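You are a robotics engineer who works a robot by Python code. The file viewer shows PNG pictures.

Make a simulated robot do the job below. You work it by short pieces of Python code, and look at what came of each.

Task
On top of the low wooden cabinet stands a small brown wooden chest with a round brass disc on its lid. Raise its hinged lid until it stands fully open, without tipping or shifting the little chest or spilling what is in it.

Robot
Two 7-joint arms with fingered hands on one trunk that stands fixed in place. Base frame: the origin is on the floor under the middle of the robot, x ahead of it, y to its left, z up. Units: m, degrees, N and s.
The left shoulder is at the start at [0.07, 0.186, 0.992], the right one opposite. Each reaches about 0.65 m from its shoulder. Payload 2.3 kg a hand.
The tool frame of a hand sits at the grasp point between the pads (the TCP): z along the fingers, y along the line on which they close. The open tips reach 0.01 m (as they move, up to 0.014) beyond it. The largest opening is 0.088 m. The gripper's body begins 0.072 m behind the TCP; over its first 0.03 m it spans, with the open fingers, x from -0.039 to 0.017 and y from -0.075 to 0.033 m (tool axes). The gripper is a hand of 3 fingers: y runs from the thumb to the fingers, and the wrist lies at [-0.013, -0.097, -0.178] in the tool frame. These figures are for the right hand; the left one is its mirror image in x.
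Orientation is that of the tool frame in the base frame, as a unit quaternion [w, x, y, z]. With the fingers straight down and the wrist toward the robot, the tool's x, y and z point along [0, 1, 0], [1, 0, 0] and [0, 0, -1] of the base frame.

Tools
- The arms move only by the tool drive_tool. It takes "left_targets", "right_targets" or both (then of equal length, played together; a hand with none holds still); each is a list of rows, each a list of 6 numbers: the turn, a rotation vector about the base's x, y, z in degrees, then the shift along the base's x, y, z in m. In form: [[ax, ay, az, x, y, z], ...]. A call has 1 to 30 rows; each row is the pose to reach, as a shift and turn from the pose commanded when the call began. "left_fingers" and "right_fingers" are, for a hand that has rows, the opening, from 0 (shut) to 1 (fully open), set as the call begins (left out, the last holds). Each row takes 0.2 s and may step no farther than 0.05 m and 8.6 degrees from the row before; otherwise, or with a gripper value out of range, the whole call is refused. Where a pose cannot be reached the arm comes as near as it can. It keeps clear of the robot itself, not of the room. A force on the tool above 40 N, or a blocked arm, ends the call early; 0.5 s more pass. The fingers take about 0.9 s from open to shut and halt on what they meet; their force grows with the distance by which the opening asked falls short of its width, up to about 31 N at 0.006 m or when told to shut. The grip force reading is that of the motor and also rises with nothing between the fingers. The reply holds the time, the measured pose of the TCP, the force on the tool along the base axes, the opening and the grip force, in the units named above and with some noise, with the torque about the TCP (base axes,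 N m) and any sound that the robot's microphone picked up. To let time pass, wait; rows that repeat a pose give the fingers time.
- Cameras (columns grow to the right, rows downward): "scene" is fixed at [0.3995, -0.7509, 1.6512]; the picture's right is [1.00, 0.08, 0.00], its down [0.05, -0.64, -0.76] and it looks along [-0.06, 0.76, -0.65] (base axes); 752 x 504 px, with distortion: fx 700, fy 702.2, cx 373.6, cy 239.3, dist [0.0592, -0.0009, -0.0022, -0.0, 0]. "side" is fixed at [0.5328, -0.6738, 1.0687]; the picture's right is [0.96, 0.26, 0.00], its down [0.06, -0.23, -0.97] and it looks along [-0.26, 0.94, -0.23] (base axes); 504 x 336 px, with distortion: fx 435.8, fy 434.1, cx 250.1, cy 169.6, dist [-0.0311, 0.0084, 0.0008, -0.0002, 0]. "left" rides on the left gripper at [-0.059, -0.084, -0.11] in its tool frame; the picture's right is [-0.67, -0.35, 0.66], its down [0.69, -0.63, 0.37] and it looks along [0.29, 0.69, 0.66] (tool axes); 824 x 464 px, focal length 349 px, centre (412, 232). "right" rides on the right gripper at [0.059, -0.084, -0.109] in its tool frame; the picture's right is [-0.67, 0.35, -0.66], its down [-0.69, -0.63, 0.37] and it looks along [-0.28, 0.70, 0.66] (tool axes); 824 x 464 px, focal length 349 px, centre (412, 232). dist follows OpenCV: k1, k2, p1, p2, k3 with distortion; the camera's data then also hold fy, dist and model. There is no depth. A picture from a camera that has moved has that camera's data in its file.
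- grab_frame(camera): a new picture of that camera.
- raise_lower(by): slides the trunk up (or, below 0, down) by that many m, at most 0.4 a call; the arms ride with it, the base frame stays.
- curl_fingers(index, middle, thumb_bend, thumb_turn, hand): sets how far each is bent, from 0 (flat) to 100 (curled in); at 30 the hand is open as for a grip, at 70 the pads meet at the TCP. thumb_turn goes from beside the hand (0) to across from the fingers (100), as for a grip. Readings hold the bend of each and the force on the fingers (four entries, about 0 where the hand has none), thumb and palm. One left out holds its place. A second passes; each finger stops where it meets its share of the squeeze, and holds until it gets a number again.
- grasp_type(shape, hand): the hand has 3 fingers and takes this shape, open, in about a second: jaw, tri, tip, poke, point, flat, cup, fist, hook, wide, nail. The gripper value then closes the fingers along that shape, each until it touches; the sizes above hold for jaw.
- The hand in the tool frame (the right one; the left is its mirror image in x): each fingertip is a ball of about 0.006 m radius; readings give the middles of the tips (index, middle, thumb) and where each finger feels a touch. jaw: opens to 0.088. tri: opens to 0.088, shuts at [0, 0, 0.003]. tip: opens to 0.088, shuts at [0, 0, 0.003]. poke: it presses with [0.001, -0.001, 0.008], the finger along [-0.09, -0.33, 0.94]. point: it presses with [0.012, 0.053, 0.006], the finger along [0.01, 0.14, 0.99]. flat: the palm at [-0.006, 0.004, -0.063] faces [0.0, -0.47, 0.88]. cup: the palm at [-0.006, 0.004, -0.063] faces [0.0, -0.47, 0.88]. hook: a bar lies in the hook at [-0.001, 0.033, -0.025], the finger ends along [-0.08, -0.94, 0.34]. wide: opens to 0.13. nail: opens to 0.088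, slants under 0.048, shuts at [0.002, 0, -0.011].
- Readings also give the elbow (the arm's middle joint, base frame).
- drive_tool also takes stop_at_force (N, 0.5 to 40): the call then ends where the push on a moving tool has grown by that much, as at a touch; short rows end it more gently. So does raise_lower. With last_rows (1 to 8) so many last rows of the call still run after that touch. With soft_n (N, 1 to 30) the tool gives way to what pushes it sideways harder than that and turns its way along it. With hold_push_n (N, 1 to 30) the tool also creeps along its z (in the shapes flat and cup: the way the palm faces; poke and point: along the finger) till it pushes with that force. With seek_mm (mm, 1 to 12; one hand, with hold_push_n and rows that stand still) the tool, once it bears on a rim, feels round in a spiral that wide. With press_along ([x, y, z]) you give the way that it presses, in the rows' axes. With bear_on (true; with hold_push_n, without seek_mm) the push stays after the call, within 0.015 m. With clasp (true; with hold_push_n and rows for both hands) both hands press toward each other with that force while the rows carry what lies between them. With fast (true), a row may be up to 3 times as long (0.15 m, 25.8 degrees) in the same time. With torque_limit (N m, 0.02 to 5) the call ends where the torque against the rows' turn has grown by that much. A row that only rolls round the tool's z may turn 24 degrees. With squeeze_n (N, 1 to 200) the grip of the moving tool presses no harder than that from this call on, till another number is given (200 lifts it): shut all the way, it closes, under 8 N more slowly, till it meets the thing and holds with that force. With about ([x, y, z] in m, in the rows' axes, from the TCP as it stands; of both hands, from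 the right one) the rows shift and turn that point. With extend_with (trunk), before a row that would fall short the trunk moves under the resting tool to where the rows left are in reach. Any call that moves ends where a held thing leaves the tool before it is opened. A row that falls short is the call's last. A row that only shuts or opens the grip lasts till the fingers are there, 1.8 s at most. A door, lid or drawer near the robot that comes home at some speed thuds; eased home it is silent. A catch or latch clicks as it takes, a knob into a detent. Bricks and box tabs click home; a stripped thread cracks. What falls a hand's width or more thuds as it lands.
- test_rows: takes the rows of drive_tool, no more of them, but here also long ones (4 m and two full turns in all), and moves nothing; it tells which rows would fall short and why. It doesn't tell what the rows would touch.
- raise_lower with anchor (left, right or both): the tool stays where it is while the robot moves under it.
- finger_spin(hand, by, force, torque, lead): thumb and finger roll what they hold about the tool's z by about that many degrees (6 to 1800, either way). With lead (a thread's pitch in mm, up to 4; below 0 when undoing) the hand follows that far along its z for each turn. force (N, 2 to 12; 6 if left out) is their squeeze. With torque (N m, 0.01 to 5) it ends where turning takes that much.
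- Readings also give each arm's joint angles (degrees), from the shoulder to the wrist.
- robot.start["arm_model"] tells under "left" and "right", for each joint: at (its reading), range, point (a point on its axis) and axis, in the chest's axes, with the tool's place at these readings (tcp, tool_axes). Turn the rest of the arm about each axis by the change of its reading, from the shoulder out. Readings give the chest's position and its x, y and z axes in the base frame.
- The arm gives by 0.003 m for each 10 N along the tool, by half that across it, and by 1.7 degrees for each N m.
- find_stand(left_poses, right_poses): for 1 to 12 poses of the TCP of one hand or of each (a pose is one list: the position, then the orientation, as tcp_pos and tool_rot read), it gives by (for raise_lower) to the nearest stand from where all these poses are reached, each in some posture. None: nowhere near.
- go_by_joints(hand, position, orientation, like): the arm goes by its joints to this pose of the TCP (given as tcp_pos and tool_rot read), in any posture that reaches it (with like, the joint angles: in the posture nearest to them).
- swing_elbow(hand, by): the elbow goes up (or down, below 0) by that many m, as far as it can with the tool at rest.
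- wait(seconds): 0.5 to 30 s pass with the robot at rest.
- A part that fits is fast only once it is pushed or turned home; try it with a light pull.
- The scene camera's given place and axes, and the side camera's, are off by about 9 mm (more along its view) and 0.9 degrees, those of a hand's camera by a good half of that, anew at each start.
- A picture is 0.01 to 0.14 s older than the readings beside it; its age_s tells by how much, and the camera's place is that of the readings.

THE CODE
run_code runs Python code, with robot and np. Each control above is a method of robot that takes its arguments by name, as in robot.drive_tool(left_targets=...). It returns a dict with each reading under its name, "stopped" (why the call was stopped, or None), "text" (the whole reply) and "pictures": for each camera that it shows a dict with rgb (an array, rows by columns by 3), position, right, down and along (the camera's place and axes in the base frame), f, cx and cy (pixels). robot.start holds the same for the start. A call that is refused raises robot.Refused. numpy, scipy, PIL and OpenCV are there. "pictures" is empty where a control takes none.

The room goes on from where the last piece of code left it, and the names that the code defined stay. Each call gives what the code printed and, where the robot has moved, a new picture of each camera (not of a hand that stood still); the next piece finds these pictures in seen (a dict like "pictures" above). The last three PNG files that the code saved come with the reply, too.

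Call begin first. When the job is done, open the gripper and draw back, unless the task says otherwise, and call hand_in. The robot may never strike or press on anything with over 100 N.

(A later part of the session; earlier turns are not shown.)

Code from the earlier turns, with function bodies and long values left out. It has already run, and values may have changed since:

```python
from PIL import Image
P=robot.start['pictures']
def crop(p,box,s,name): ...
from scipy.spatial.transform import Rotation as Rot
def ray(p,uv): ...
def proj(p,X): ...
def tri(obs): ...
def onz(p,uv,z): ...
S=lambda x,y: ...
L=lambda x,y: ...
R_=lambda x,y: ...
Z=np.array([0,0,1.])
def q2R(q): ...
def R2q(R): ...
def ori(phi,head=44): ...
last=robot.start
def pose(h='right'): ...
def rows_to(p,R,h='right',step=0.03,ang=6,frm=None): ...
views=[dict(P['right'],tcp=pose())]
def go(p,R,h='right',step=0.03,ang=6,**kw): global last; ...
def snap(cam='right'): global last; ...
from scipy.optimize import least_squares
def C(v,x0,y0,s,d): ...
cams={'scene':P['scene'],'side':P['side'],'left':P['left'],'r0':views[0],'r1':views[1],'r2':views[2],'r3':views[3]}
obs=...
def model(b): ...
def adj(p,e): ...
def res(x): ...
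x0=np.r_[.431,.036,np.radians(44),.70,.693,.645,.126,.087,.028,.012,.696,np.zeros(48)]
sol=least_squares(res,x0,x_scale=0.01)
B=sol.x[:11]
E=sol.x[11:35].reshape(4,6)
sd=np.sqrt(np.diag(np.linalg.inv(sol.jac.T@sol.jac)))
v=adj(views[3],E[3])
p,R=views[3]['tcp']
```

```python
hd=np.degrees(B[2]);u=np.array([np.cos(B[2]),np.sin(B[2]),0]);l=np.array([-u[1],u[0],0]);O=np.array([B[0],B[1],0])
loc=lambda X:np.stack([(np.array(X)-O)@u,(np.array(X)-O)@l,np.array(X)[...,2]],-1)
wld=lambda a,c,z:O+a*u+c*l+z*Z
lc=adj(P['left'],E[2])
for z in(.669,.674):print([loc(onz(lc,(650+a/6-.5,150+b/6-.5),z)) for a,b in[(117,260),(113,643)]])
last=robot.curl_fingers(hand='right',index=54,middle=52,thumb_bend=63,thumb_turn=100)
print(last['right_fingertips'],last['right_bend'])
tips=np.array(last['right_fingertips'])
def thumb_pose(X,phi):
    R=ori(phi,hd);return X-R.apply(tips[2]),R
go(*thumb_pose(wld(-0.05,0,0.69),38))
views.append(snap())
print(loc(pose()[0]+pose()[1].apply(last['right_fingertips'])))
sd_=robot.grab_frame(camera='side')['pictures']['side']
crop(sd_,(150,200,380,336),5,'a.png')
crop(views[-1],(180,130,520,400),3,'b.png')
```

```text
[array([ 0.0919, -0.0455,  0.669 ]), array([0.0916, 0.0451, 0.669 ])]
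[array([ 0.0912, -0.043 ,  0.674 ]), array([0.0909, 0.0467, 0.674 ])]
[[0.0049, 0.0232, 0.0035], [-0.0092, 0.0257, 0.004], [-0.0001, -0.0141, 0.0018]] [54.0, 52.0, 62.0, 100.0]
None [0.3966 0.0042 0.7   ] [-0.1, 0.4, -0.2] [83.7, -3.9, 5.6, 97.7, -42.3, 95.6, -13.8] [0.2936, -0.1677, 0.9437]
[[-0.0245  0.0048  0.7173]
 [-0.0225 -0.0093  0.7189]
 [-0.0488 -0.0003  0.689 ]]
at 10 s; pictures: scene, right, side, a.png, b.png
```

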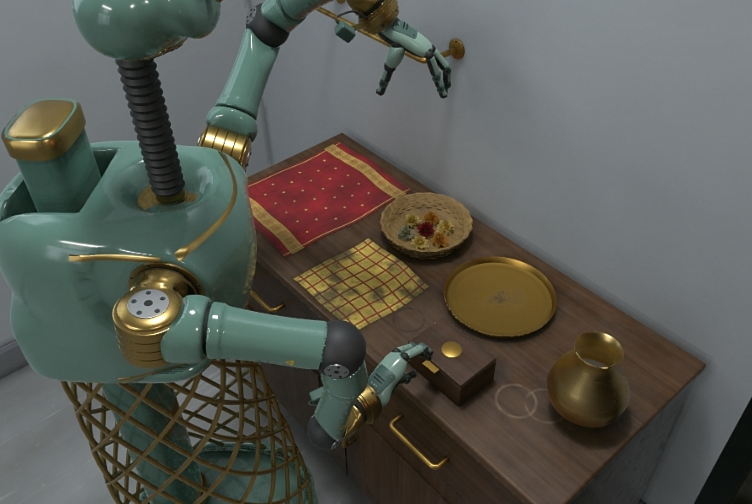

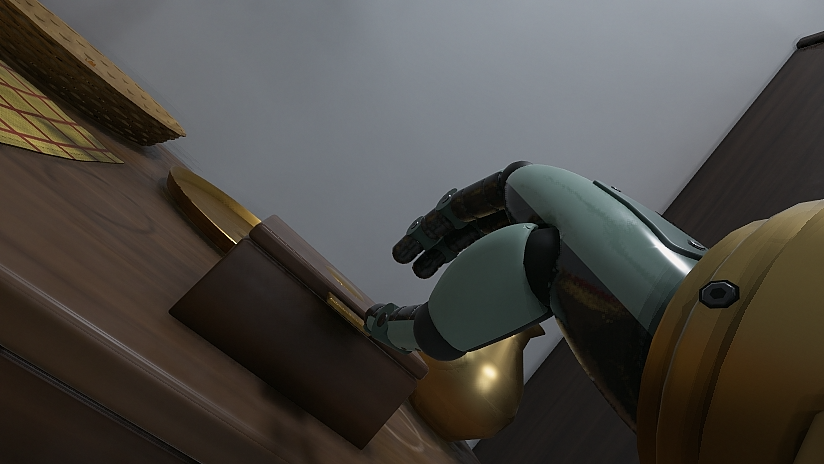

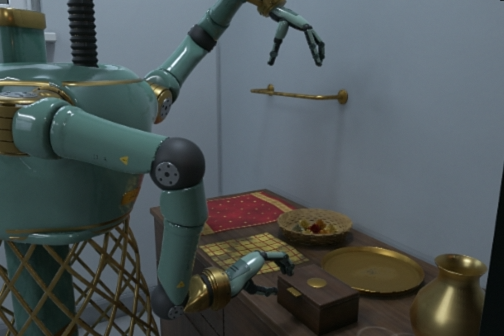

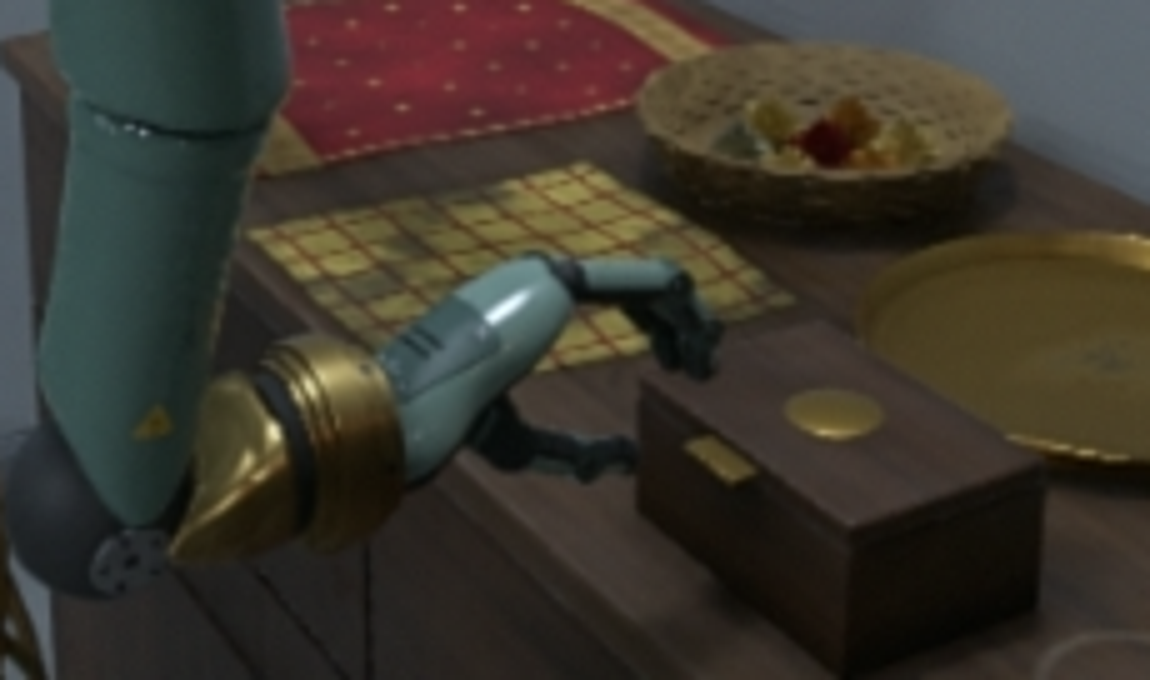

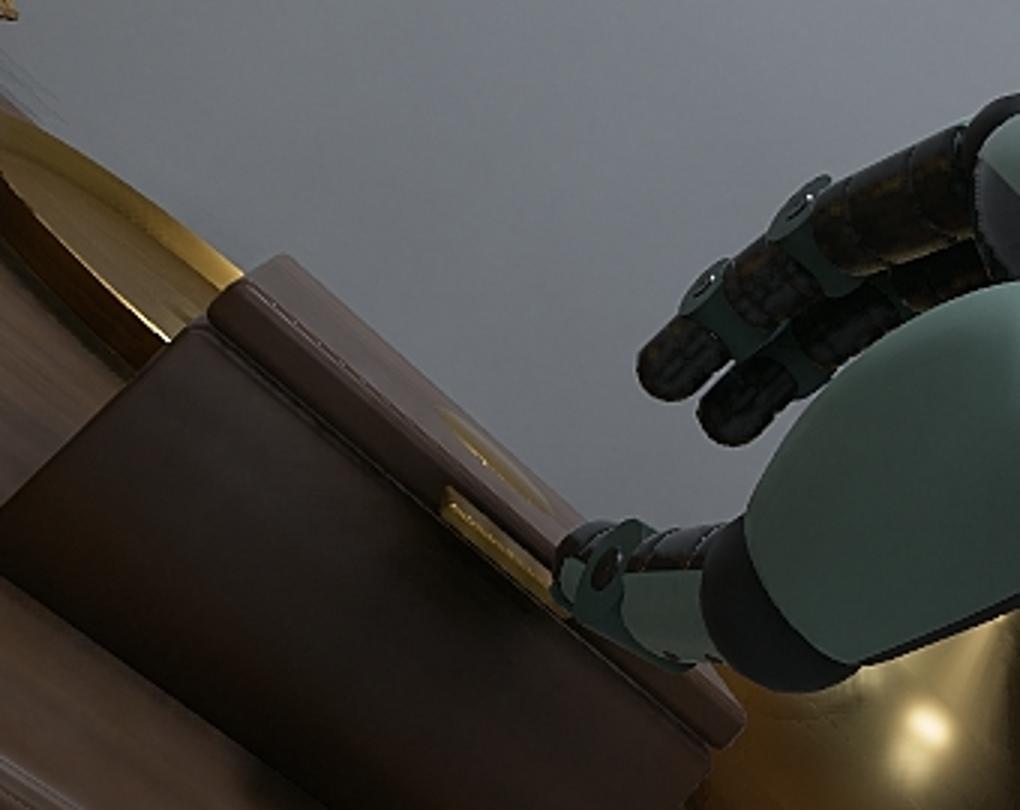

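```python
cams['r4']=views[4]
obs+=C('r4',180,130,3,dict(BL=(283,252),FL=(240,279),FR=(750,715),tLi=(451,485),FLs=(203,317),FRs=(718,752)))
obs+=C('r4',0,0,1,dict(FLb=(168.5,312),FRb=(362,450)))
tp=lambda v,t:v['tcp'][0]+v['tcp'][1].apply(t)
fobs=[('r4',tp(views[4],tips[0]),(180+669/3-.5,130+369/3-.5)),('r4',tp(views[4],tips[1]),(180+729/3-.5,130+414/3-.5)),
('r3',tp(views[3],[0.0043,0.0123,0.003]),(350+337/7-.5,220+340/7-.5)),('r3',tp(views[3],[-0.0092,0.0169,0.0025]),(350+488/7-.5,220+410/7-.5))]
def res(x):
    m=model(x[:11]);E=x[11:35].reshape(4,6);N=x[35:].reshape(-1,6);r=[]
    cc={k:adj(p,E[{'scene':0,'side':1,'left':2}.get(k,3)]+(N[int(k[1])] if k[1].isdigit() else 0)) for k,p in cams.items()}
    for c,k,uv in obs: r+=list((proj(cc[c],m[k])[0]-uv)/0.7)
    for c,X,uv in fobs: r+=list((proj(cc[c],X)[0]-uv)/2)
    for i,s in enumerate([1,1,.6,.6]): r+=list(E[i,:3]/(.007*s))+list(E[i,3:]/(np.radians(.7)*s))
    r+=list((N[:,:3]/.0005).ravel())+list((N[:,3:]/.002).ravel())
    return np.array(r)
sol=least_squares(res,np.r_[sol.x,np.zeros(6)],x_scale=0.01)
B2=sol.x[:11];E2=sol.x[11:35].reshape(4,6)
sd=np.sqrt(np.diag(np.linalg.inv(sol.jac.T@sol.jac)))
print(B2,np.degrees(B2[2]));print(sd[:11]);print(E2);print(np.sqrt(np.mean(sol.fun[:2*len(obs)]**2)),sol.fun[2*len(obs):2*len(obs)+8]*2)
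from PIL import ImageDraw
def show(p,box,s,name,pts=(),lines=(),gain=1.0):
    im=Image.fromarray(np.clip(p['rgb']*gain,0,255).astype('uint8')).crop(box); im=im.resize((im.width*s,im.height*s),Image.BICUBIC);d=ImageDraw.Draw(im)
    f=lambda X:(proj(p,np.array(X))+.5-box[:2])*s
    for X in pts:
        x,y=f(X)[0];d.ellipse([x-3,y-3,x+3,y+3],fill='red')
    for Ls in lines: d.line([tuple(q) for q in f(Ls)],fill='cyan')
    im.save(name)
tt=list(pose()[0]+pose()[1].apply(last['right_fingertips']))
show(adj(sd_,E2[1]),(230,240,370,336),8,'a.png',tt+list(model(B2).values()),gain=1.8)
show(adj(seen['scene'],E2[0]),(370,320,510,420),8,'b.png',tt+list(model(B2).values()),gain=1.5)
```

```text
[0.4285 0.0333 0.7902 0.6798 0.6708 0.6203 0.1284 0.0882 0.0291 0.0123
 0.6758] 45.275963408574846
[0.0008 0.0006 0.0035 0.0005 0.0006 0.0007 0.0005 0.0004 0.0002 0.0002
 0.0005]
[[-0.      0.0047  0.0065 -0.0153 -0.0089  0.0128]
 [ 0.0026 -0.003   0.0023 -0.0011 -0.0011  0.0011]
 [-0.0038  0.0027 -0.0053 -0.0041  0.001  -0.0015]
 [ 0.0036  0.0008 -0.0081 -0.0024  0.0036  0.0007]]
0.8146957039044334 [ 1.962  -0.0172  1.6051  0.3294 -1.5335 -1.4375 -0.3061 -0.3373]
at 10 s; pictures: a.png, b.png
```

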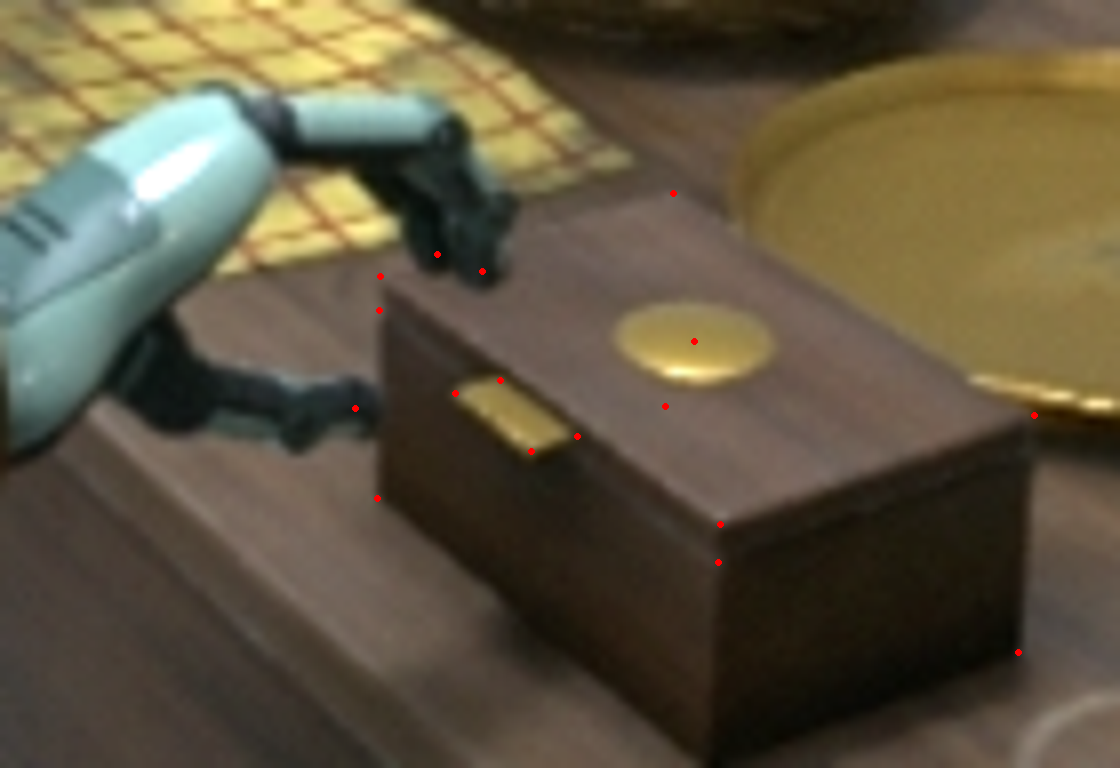

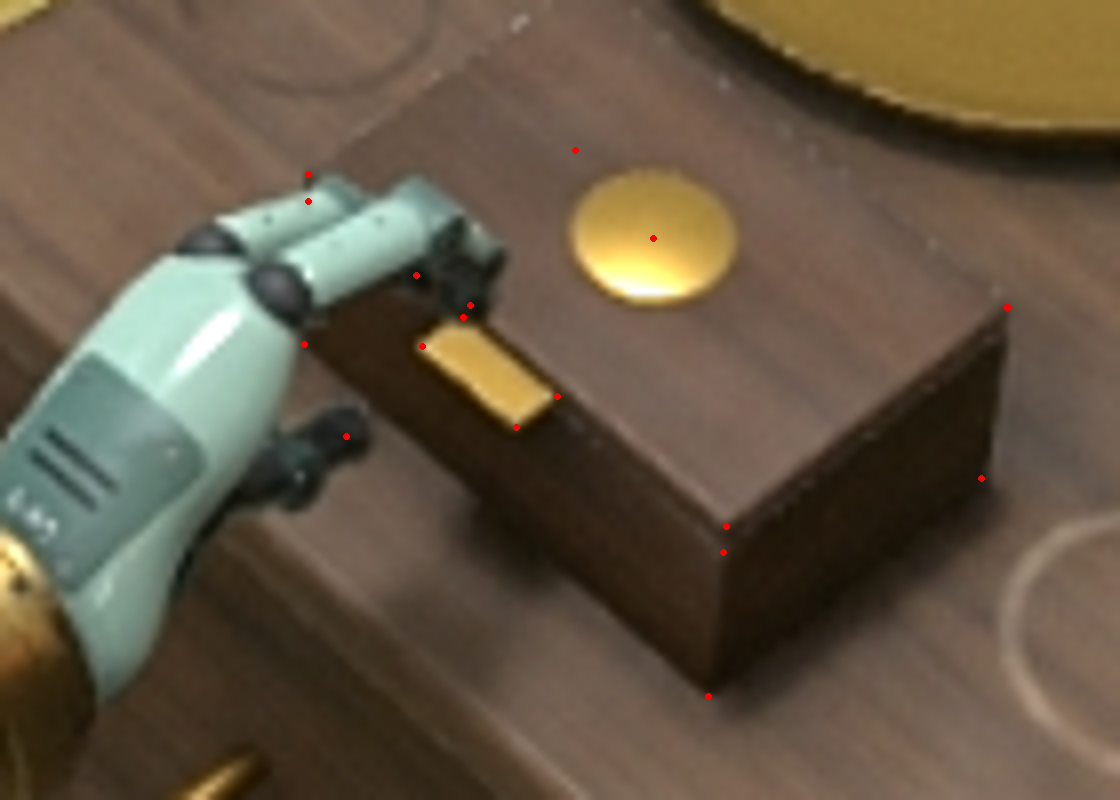

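```python
B=B2;E=E2
hd=np.degrees(B[2]);u=np.array([np.cos(B[2]),np.sin(B[2]),0]);l=np.array([-u[1],u[0],0]);O=np.array([B[0],B[1],0])
def tipsw(): return pose()[0]+pose()[1].apply(last['right_fingertips'])
def lidpts(th,H=(0.0895,0.671)):
    m=model(B);h=wld(H[0],0,H[1]);R=Rot.from_rotvec(l*np.radians(th))
    return {k:(h+R.apply(v-h) if k in('FL','FR','BL','BR','tLi','tRi','tLo','tRo','disc') else v) for k,v in m.items()}
def look(th=0):
    global last,pic
    last=robot.wait(seconds=0.5)
    print('tips',loc(tipsw()),'ff',last['right_finger forces'],'F',last['right_mean force'],last['right_joint angles'])
    for k in last:
        if 'touch' in k or 'sound' in k: print(k,last[k])
    pic={c:robot.grab_frame(camera=c)['pictures'][c] for c in('side','scene','left','right')}
    pts=list(tipsw())+list(lidpts(th).values())
    show(adj(pic['side'],E[1]),(230,200,400,336),7,'a.png',pts,gain=1.8)
    show(adj(pic['scene'],E[0]),(380,285,530,420),7,'b.png',pts,gain=1.5)
    show(adj(pic['left'],E[2]),(610,140,824,300),5,'c.png',pts,gain=1.5)
go(*thumb_pose(wld(-0.035,0,0.662),38),step=0.01)
go(*thumb_pose(wld(-0.016,0,0.661),38),step=0.005)
look()
```

```text
None [0.4079 0.0128 0.6757] [-0.7, 0.1, -0.6] [77.0, -4.9, 6.0, 86.3, -41.3, 91.9, -11.6] [0.2845, -0.1635, 0.9186]
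None [0.4237 0.026  0.6714] [-0.3, -0.2, 0.1] [76.4, -6.4, 7.1, 80.7, -40.0, 87.0, -9.2] [0.2863, -0.1572, 0.9142]
tips [[ 0.0082  0.0029  0.6875]
 [ 0.0101 -0.0112  0.6891]
 [-0.0162 -0.0019  0.6592]] ff [0.0, 0.0, 0.0, 0.0, 0.1, 0.0] F [-0.25, -0.01, -0.29] [76.4, -6.4, 7.1, 80.8, -40.0, 87.0, -9.2]
at 13 s; pictures: scene, right, side, a.png, b.png, c.png
```

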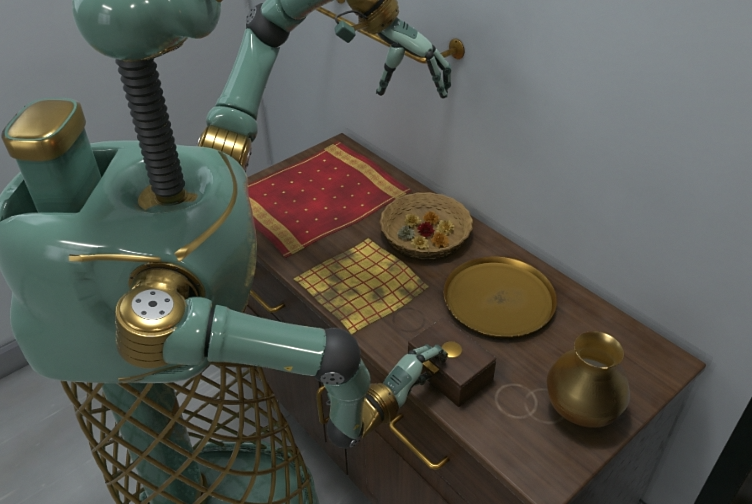

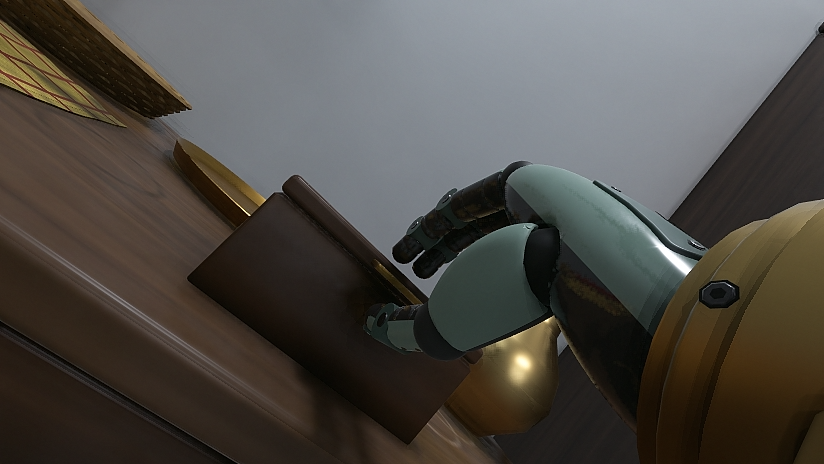

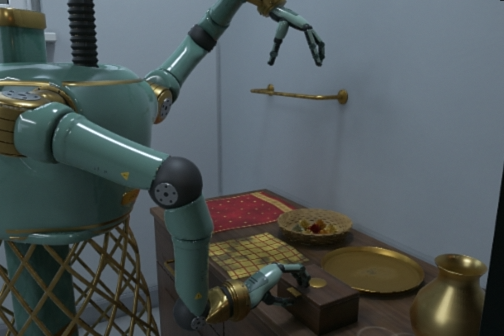

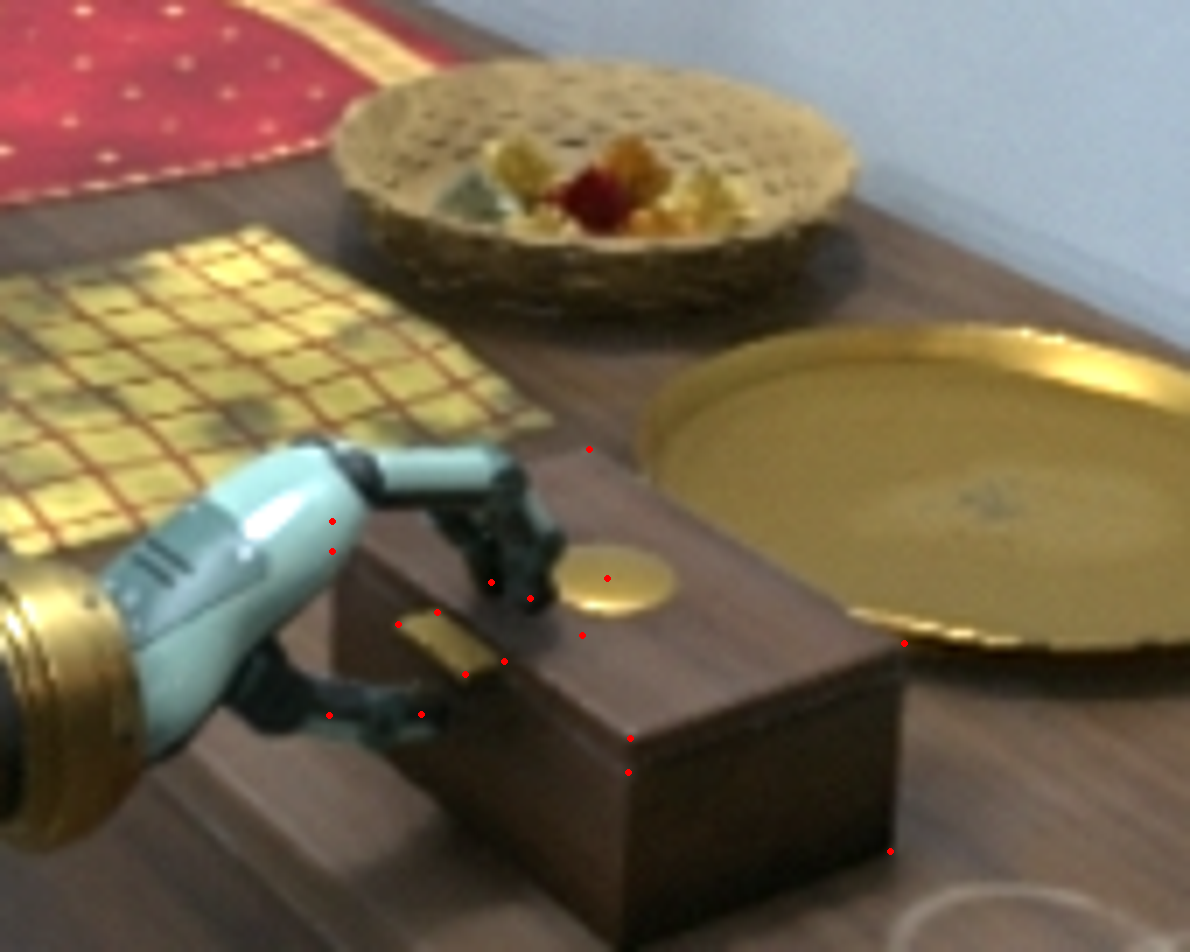

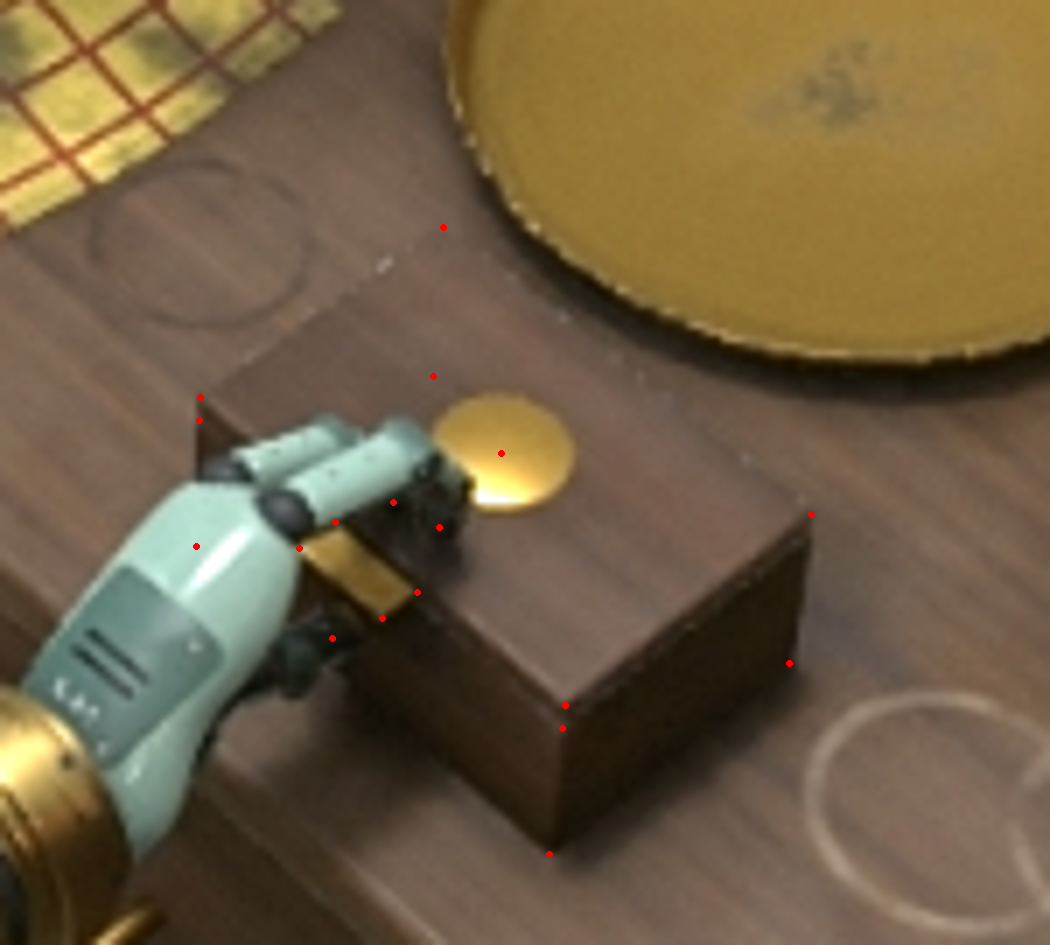

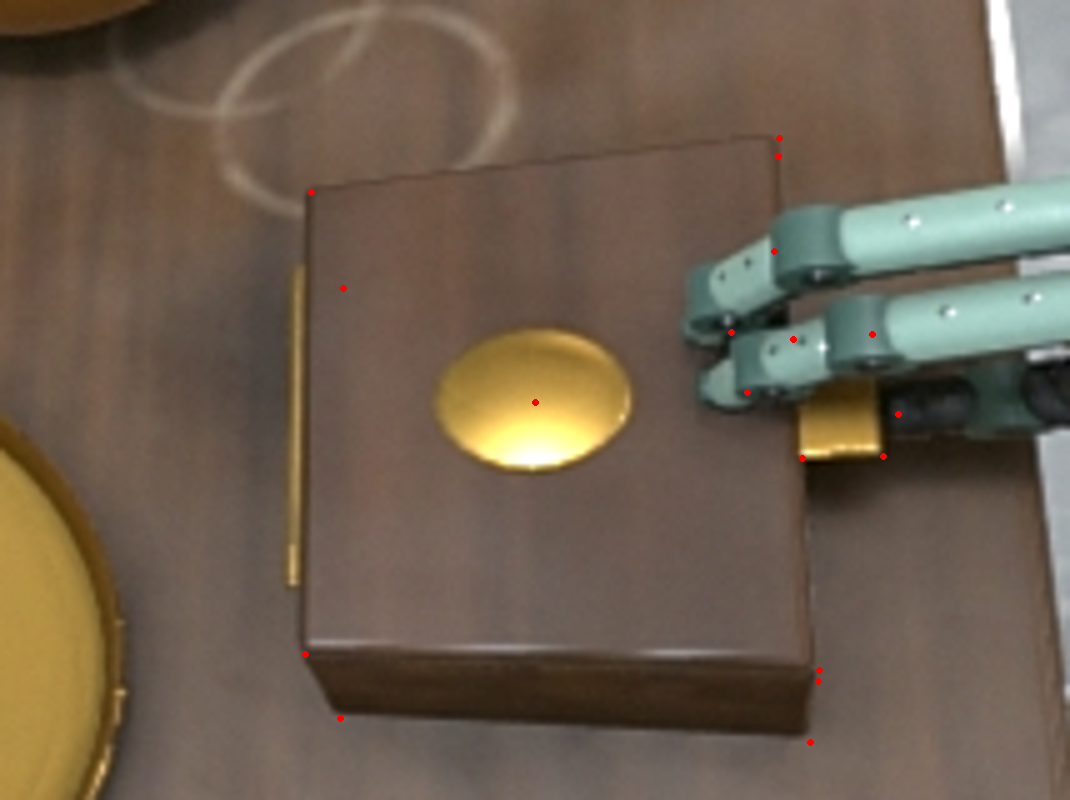

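```python
go(*thumb_pose(wld(-0.0092,-0.001,0.663),38),step=0.002)
last=robot.wait(seconds=0.5);print(loc(tipsw()),last['right_finger forces'])
for z in (0.667,0.671,0.675,0.681):
    go(*thumb_pose(wld(-0.009,-0.001,z),38),step=0.002,stop_at_force=3)
    print(loc(tipsw())[2],last['right_finger forces'])
    if last['stopped'] or last['right_finger forces'][4]>2: break
look(8)
```

```text
None [0.427  0.0316 0.6764] [0.0, -0.1, 0.5] [77.1, -7.2, 7.7, 80.5, -39.3, 86.2, -9.5] [0.284, -0.1546, 0.9208]
[[ 0.0148  0.0049  0.6926]
 [ 0.0167 -0.0092  0.6943]
 [-0.0095 -0.0002  0.6643]] [0.0, 0.0, 0.1, 0.0, 0.0, 0.0]
None [0.43   0.0331 0.6796] [-0.4, -0.6, 0.0] [77.9, -7.2, 7.9, 81.0, -39.1, 85.9, -9.4] [0.2864, -0.1524, 0.9234]
[-0.0073 -0.0008  0.667 ] [0.0, 0.1, 0.0, 0.1, 0.7, 0.0]
None [0.4272 0.0317 0.6825] [0.2, 0.3, -0.8] [78.6, -6.9, 7.7, 82.2, -39.8, 86.5, -9.1] [0.2882, -0.1545, 0.9247]
[-0.0087  0.0005  0.6713] [0.1, 0.1, 0.0, 0.0, 0.2, 0.0]
None [0.429  0.0302 0.6873] [0.2, -0.3, 0.5] [80.1, -6.8, 8.0, 84.4, -39.3, 86.7, -9.5] [0.2899, -0.1567, 0.9305]
[-0.0091 -0.0022  0.6753] [0.0, 0.0, 0.0, 0.0, 0.2, 0.0]
None [0.4271 0.0323 0.6941] [-0.5, 0.2, -0.5] [81.8, -7.0, 8.2, 86.7, -38.8, 87.1, -10.6] [0.2926, -0.155, 0.9368]
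[-0.0085 -0.0006  0.6795] [0.0, 0.1, 0.0, 0.0, 0.1, 0.0]
tips [[ 0.0154  0.0051  0.7101]
 [ 0.0173 -0.0089  0.7119]
 [-0.0085 -0.0007  0.6795]] ff [0.0, 0.0, 0.1, 0.1, 0.3, 0.1] F [-0.31, -0.09, -0.7] [81.8, -6.9, 8.2, 86.7, -38.8, 87.1, -10.6]
at 19 s; pictures: scene, right, side, a.png, b.png, c.png
```

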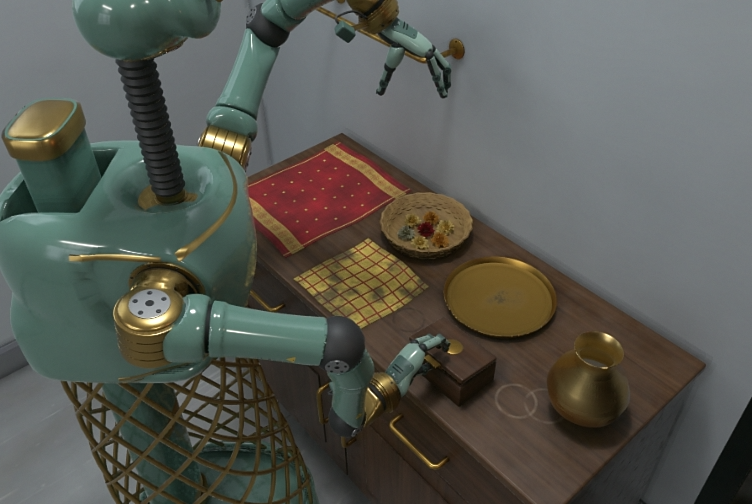

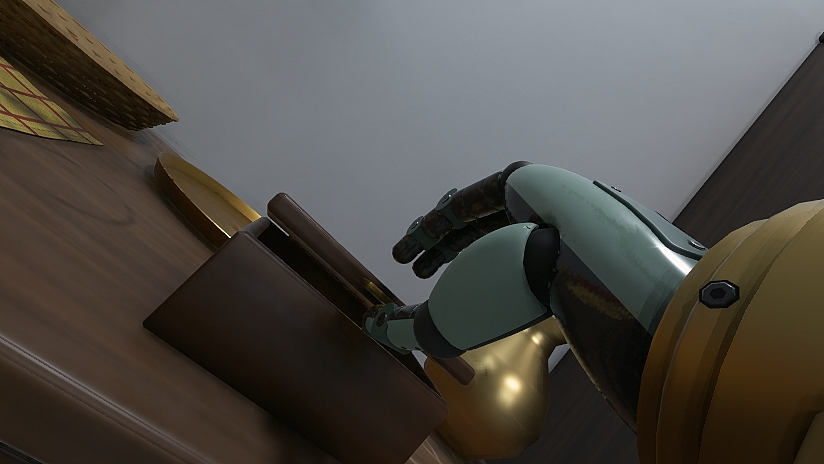

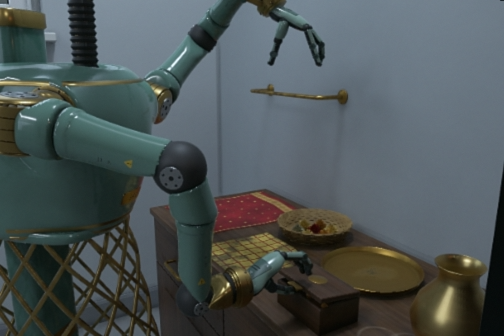

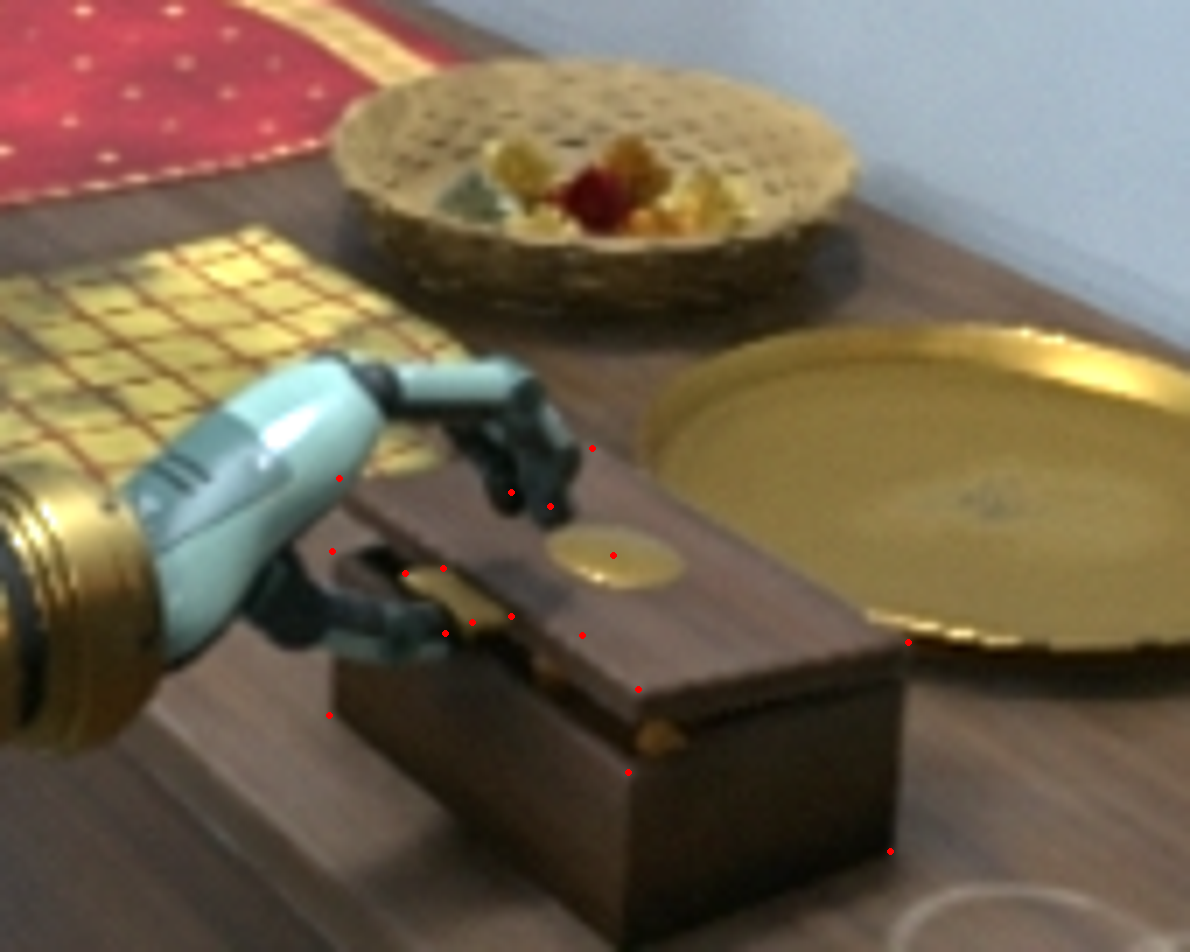

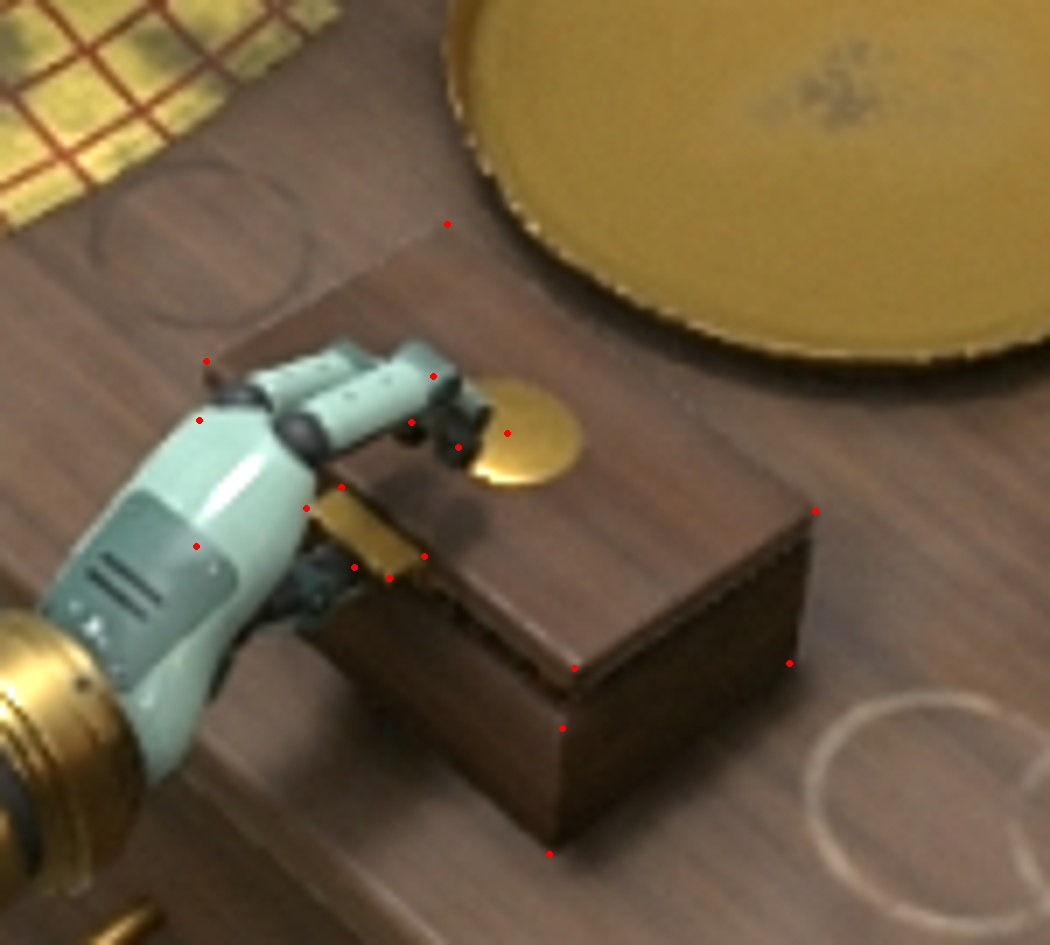

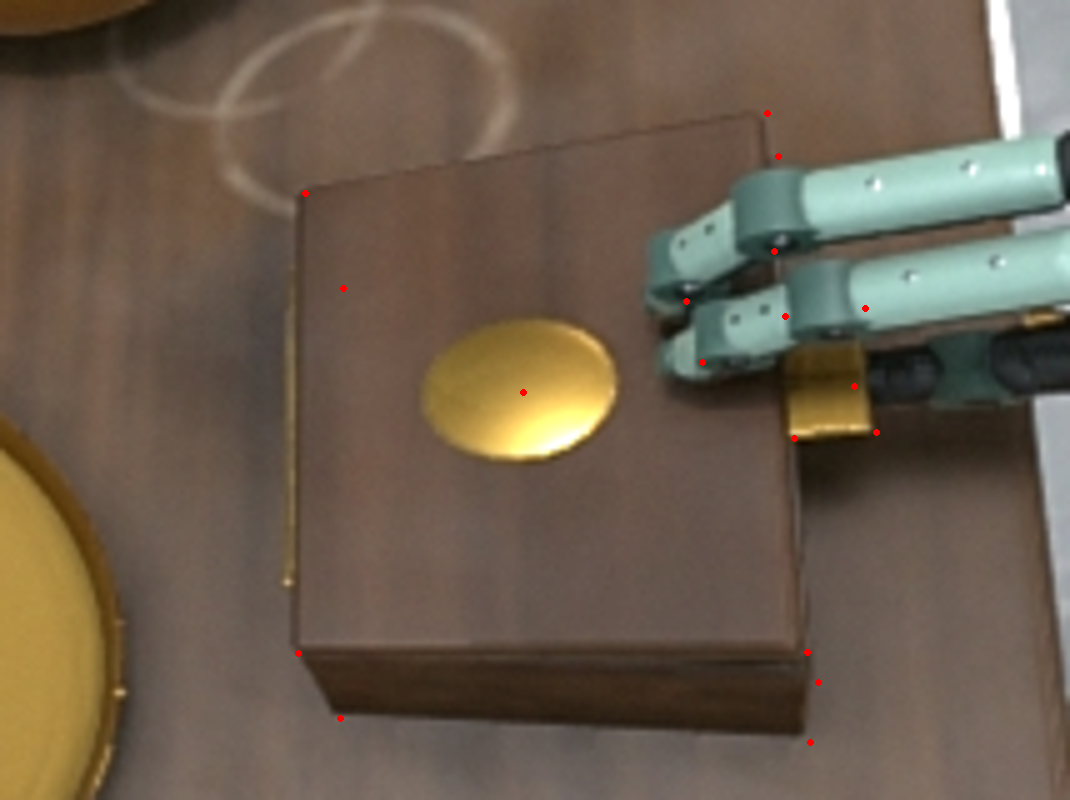

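```python
H=(0.0895,0.671)
def polar(X):
    a,c,z=loc(X);return np.degrees(np.arctan2(z-H[1],H[0]-a)),np.hypot(z-H[1],H[0]-a)
def pitch():
    z=pose()[1].apply([0,0,1]);return np.degrees(np.arctan2(-z[2],z@u))
def arc(psi,r,phi,n,**kw):
    global last
    p0,R0=pose();ps0,r0=polar(tipsw()[2]);f0=pitch();rows=[]
    for s in np.arange(1,n+1)/n:
        ps=np.radians(ps0+(psi-ps0)*s);rr=r0+(r-r0)*s
        p,R=thumb_pose(wld(H[0]-rr*np.cos(ps),0,H[1]+rr*np.sin(ps)),f0+(phi-f0)*s)
        rows.append(list(np.r_[(R*R0.inv()).as_rotvec(degrees=True),p-p0]))
    t=robot.test_rows(right_targets=rows)['text']
    if 'every row' not in t: print(t);return False
    last=robot.drive_tool(right_targets=rows,**kw)
    print(last['stopped'],[np.round(polar(x),4) for x in tipsw()],round(pitch(),1),last['right_finger forces'],[ (k,last[k]) for k in last if 'sound' in k or 'touch' in k])
    return not last['stopped'] and max(last['right_finger forces'])<1.0
arc(22,0.094,41,12,stop_at_force=3) and arc(42,0.090,52,14,stop_at_force=3)
look(46)
```

```text
None [array([44.6876,  0.0865]), array([46.4114,  0.086 ]), array([20.1707,  0.0931])] 40.8 [0.0, 0.0, 0.0, 0.1, 0.1, 0.0] []
None [array([66.5138,  0.0899]), array([68.0805,  0.0902]), array([41.6718,  0.0886])] 52.3 [0.0, 0.0, 0.1, 0.0, 0.1, 0.0] []
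tips [[ 0.0536  0.0048  0.7535]
 [ 0.0557 -0.0093  0.7547]
 [ 0.0233 -0.0002  0.7299]] ff [0.0, 0.0, 0.0, 0.0, 0.3, 0.0] F [0.24, -0.21, -0.12] [105.3, -9.7, 16.2, 99.6, -28.6, 63.4, -9.3]
at 26 s; pictures: scene, right, side, a.png, b.png, c.png
```

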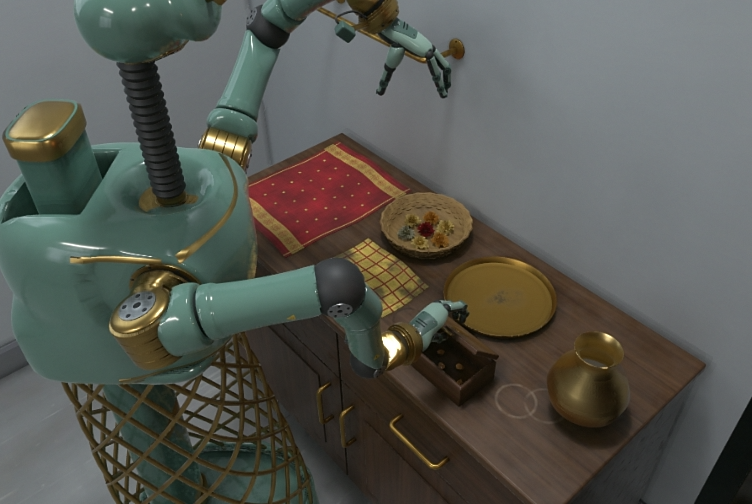

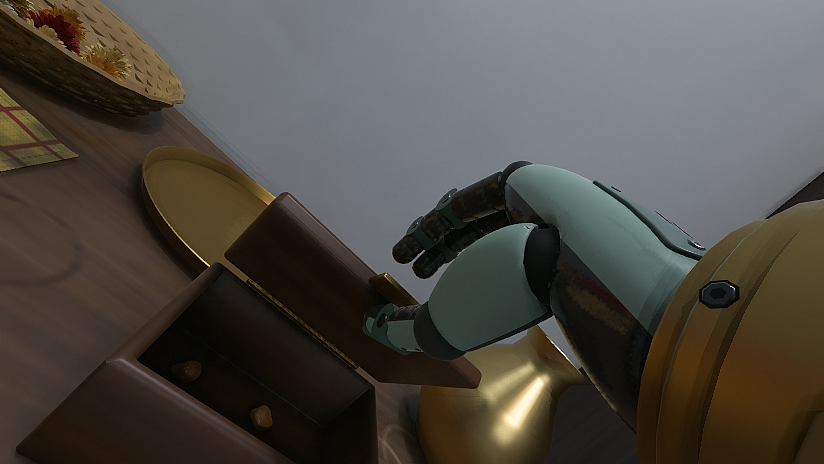

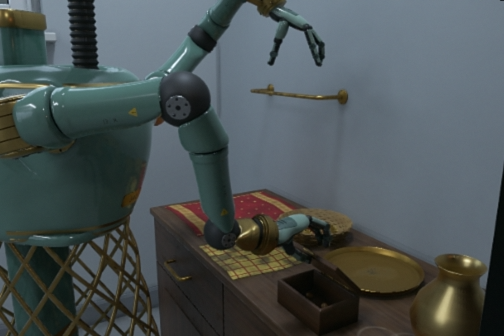

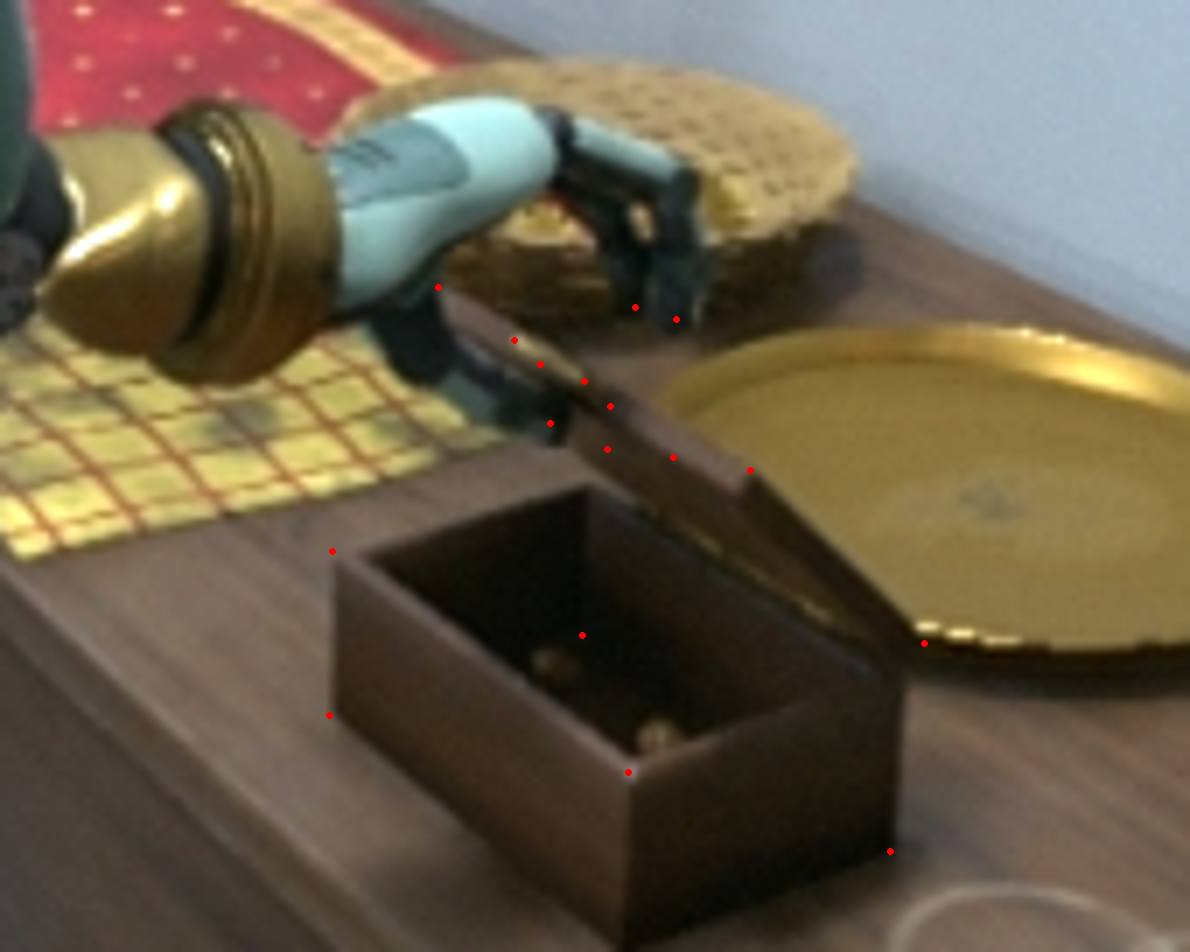

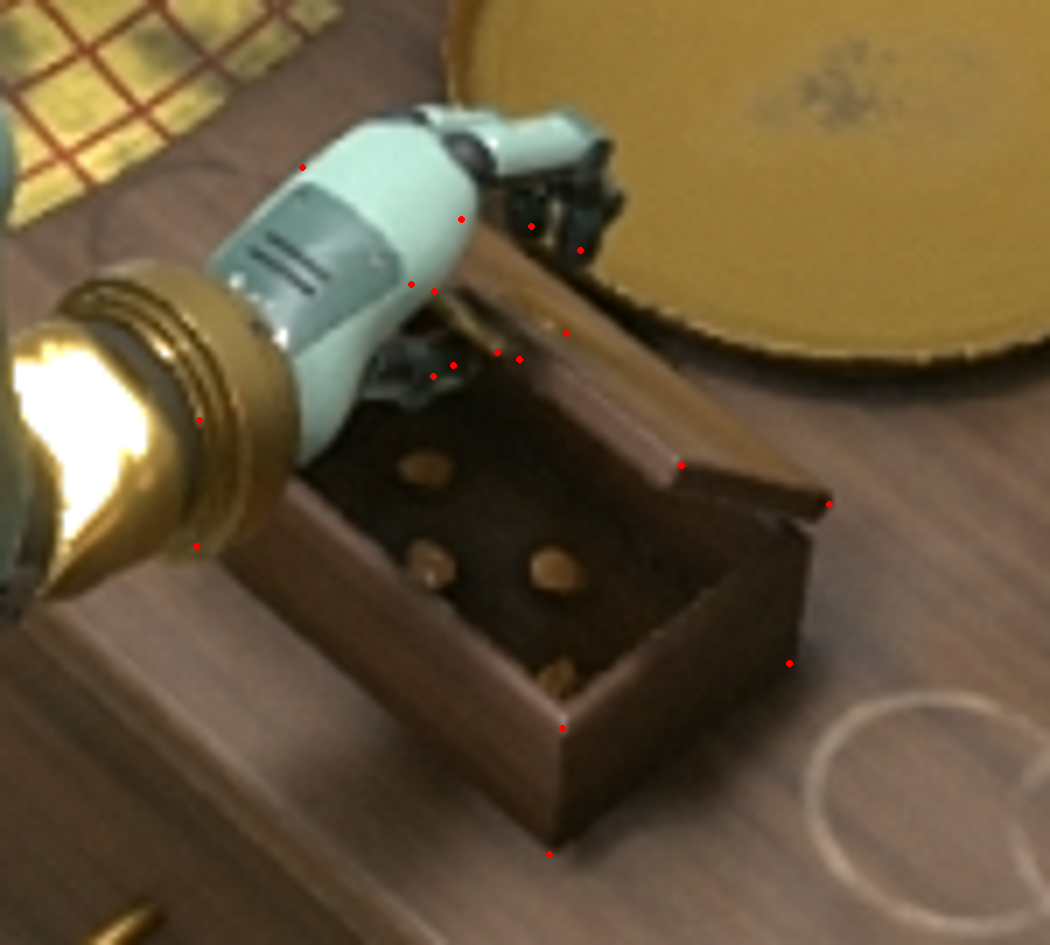

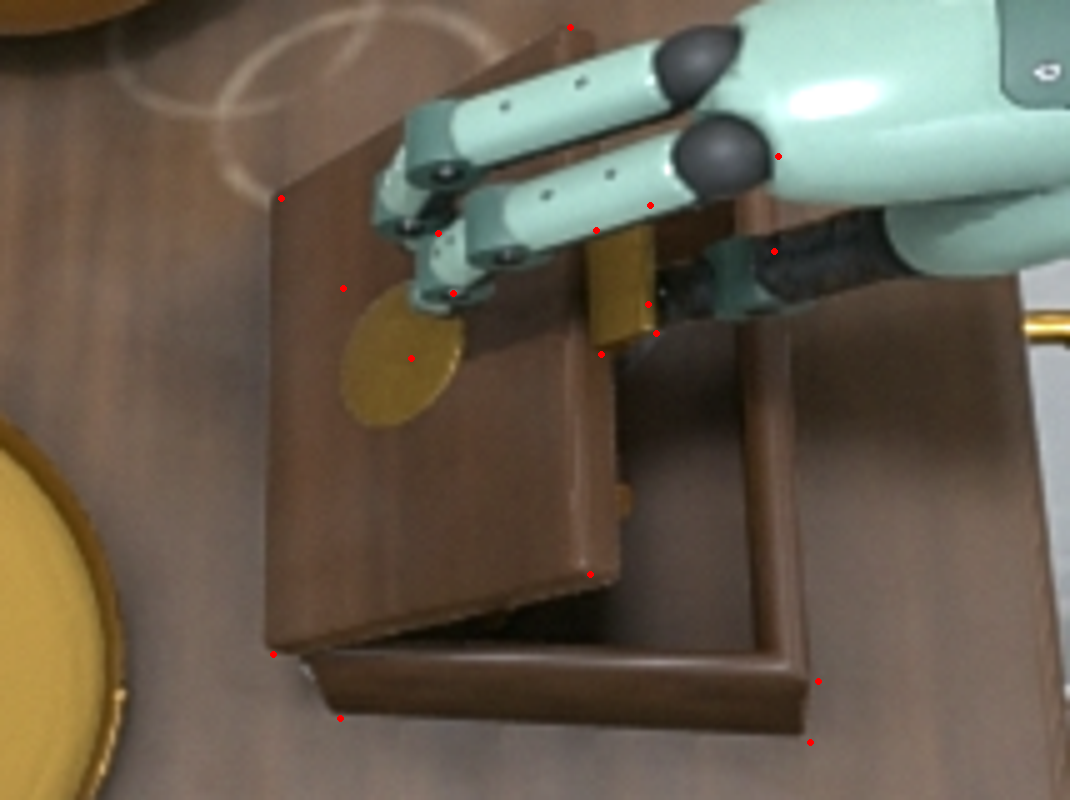

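```python
if arc(67,0.082,72,18,stop_at_force=3):
    last=robot.curl_fingers(hand='right',index=61,middle=61)
    print(last['right_fingertips'],last['right_finger forces'],[np.round(polar(x),4) for x in tipsw()])
look(72)
```

```text
None [array([91.4474,  0.0858]), array([93.1152,  0.0862]), array([65.0315,  0.0811])] 71.7 [0.0, 0.0, 0.0, 0.1, 0.0, 0.0] []
[[0.0053, 0.0156, 0.0029], [-0.0097, 0.0164, 0.0025], [-0.0002, -0.0152, 0.0037]] [0.0, 0.0, 0.1, 0.0, 0.1, 0.1] [array([86.3828,  0.0841]), array([86.8292,  0.0847]), array([64.9864,  0.0811])]
tips [[ 0.0843  0.0044  0.7549]
 [ 0.0849 -0.0106  0.7556]
 [ 0.0553 -0.0011  0.7445]] ff [0.0, 0.0, 0.0, 0.0, 0.2, 0.0] F [0.36, -0.15, -0.17] [113.5, -13.8, 22.9, 84.2, -25.1, 22.5, -3.1]
at 32 s; pictures: scene, right, side, a.png, b.png, c.png
```

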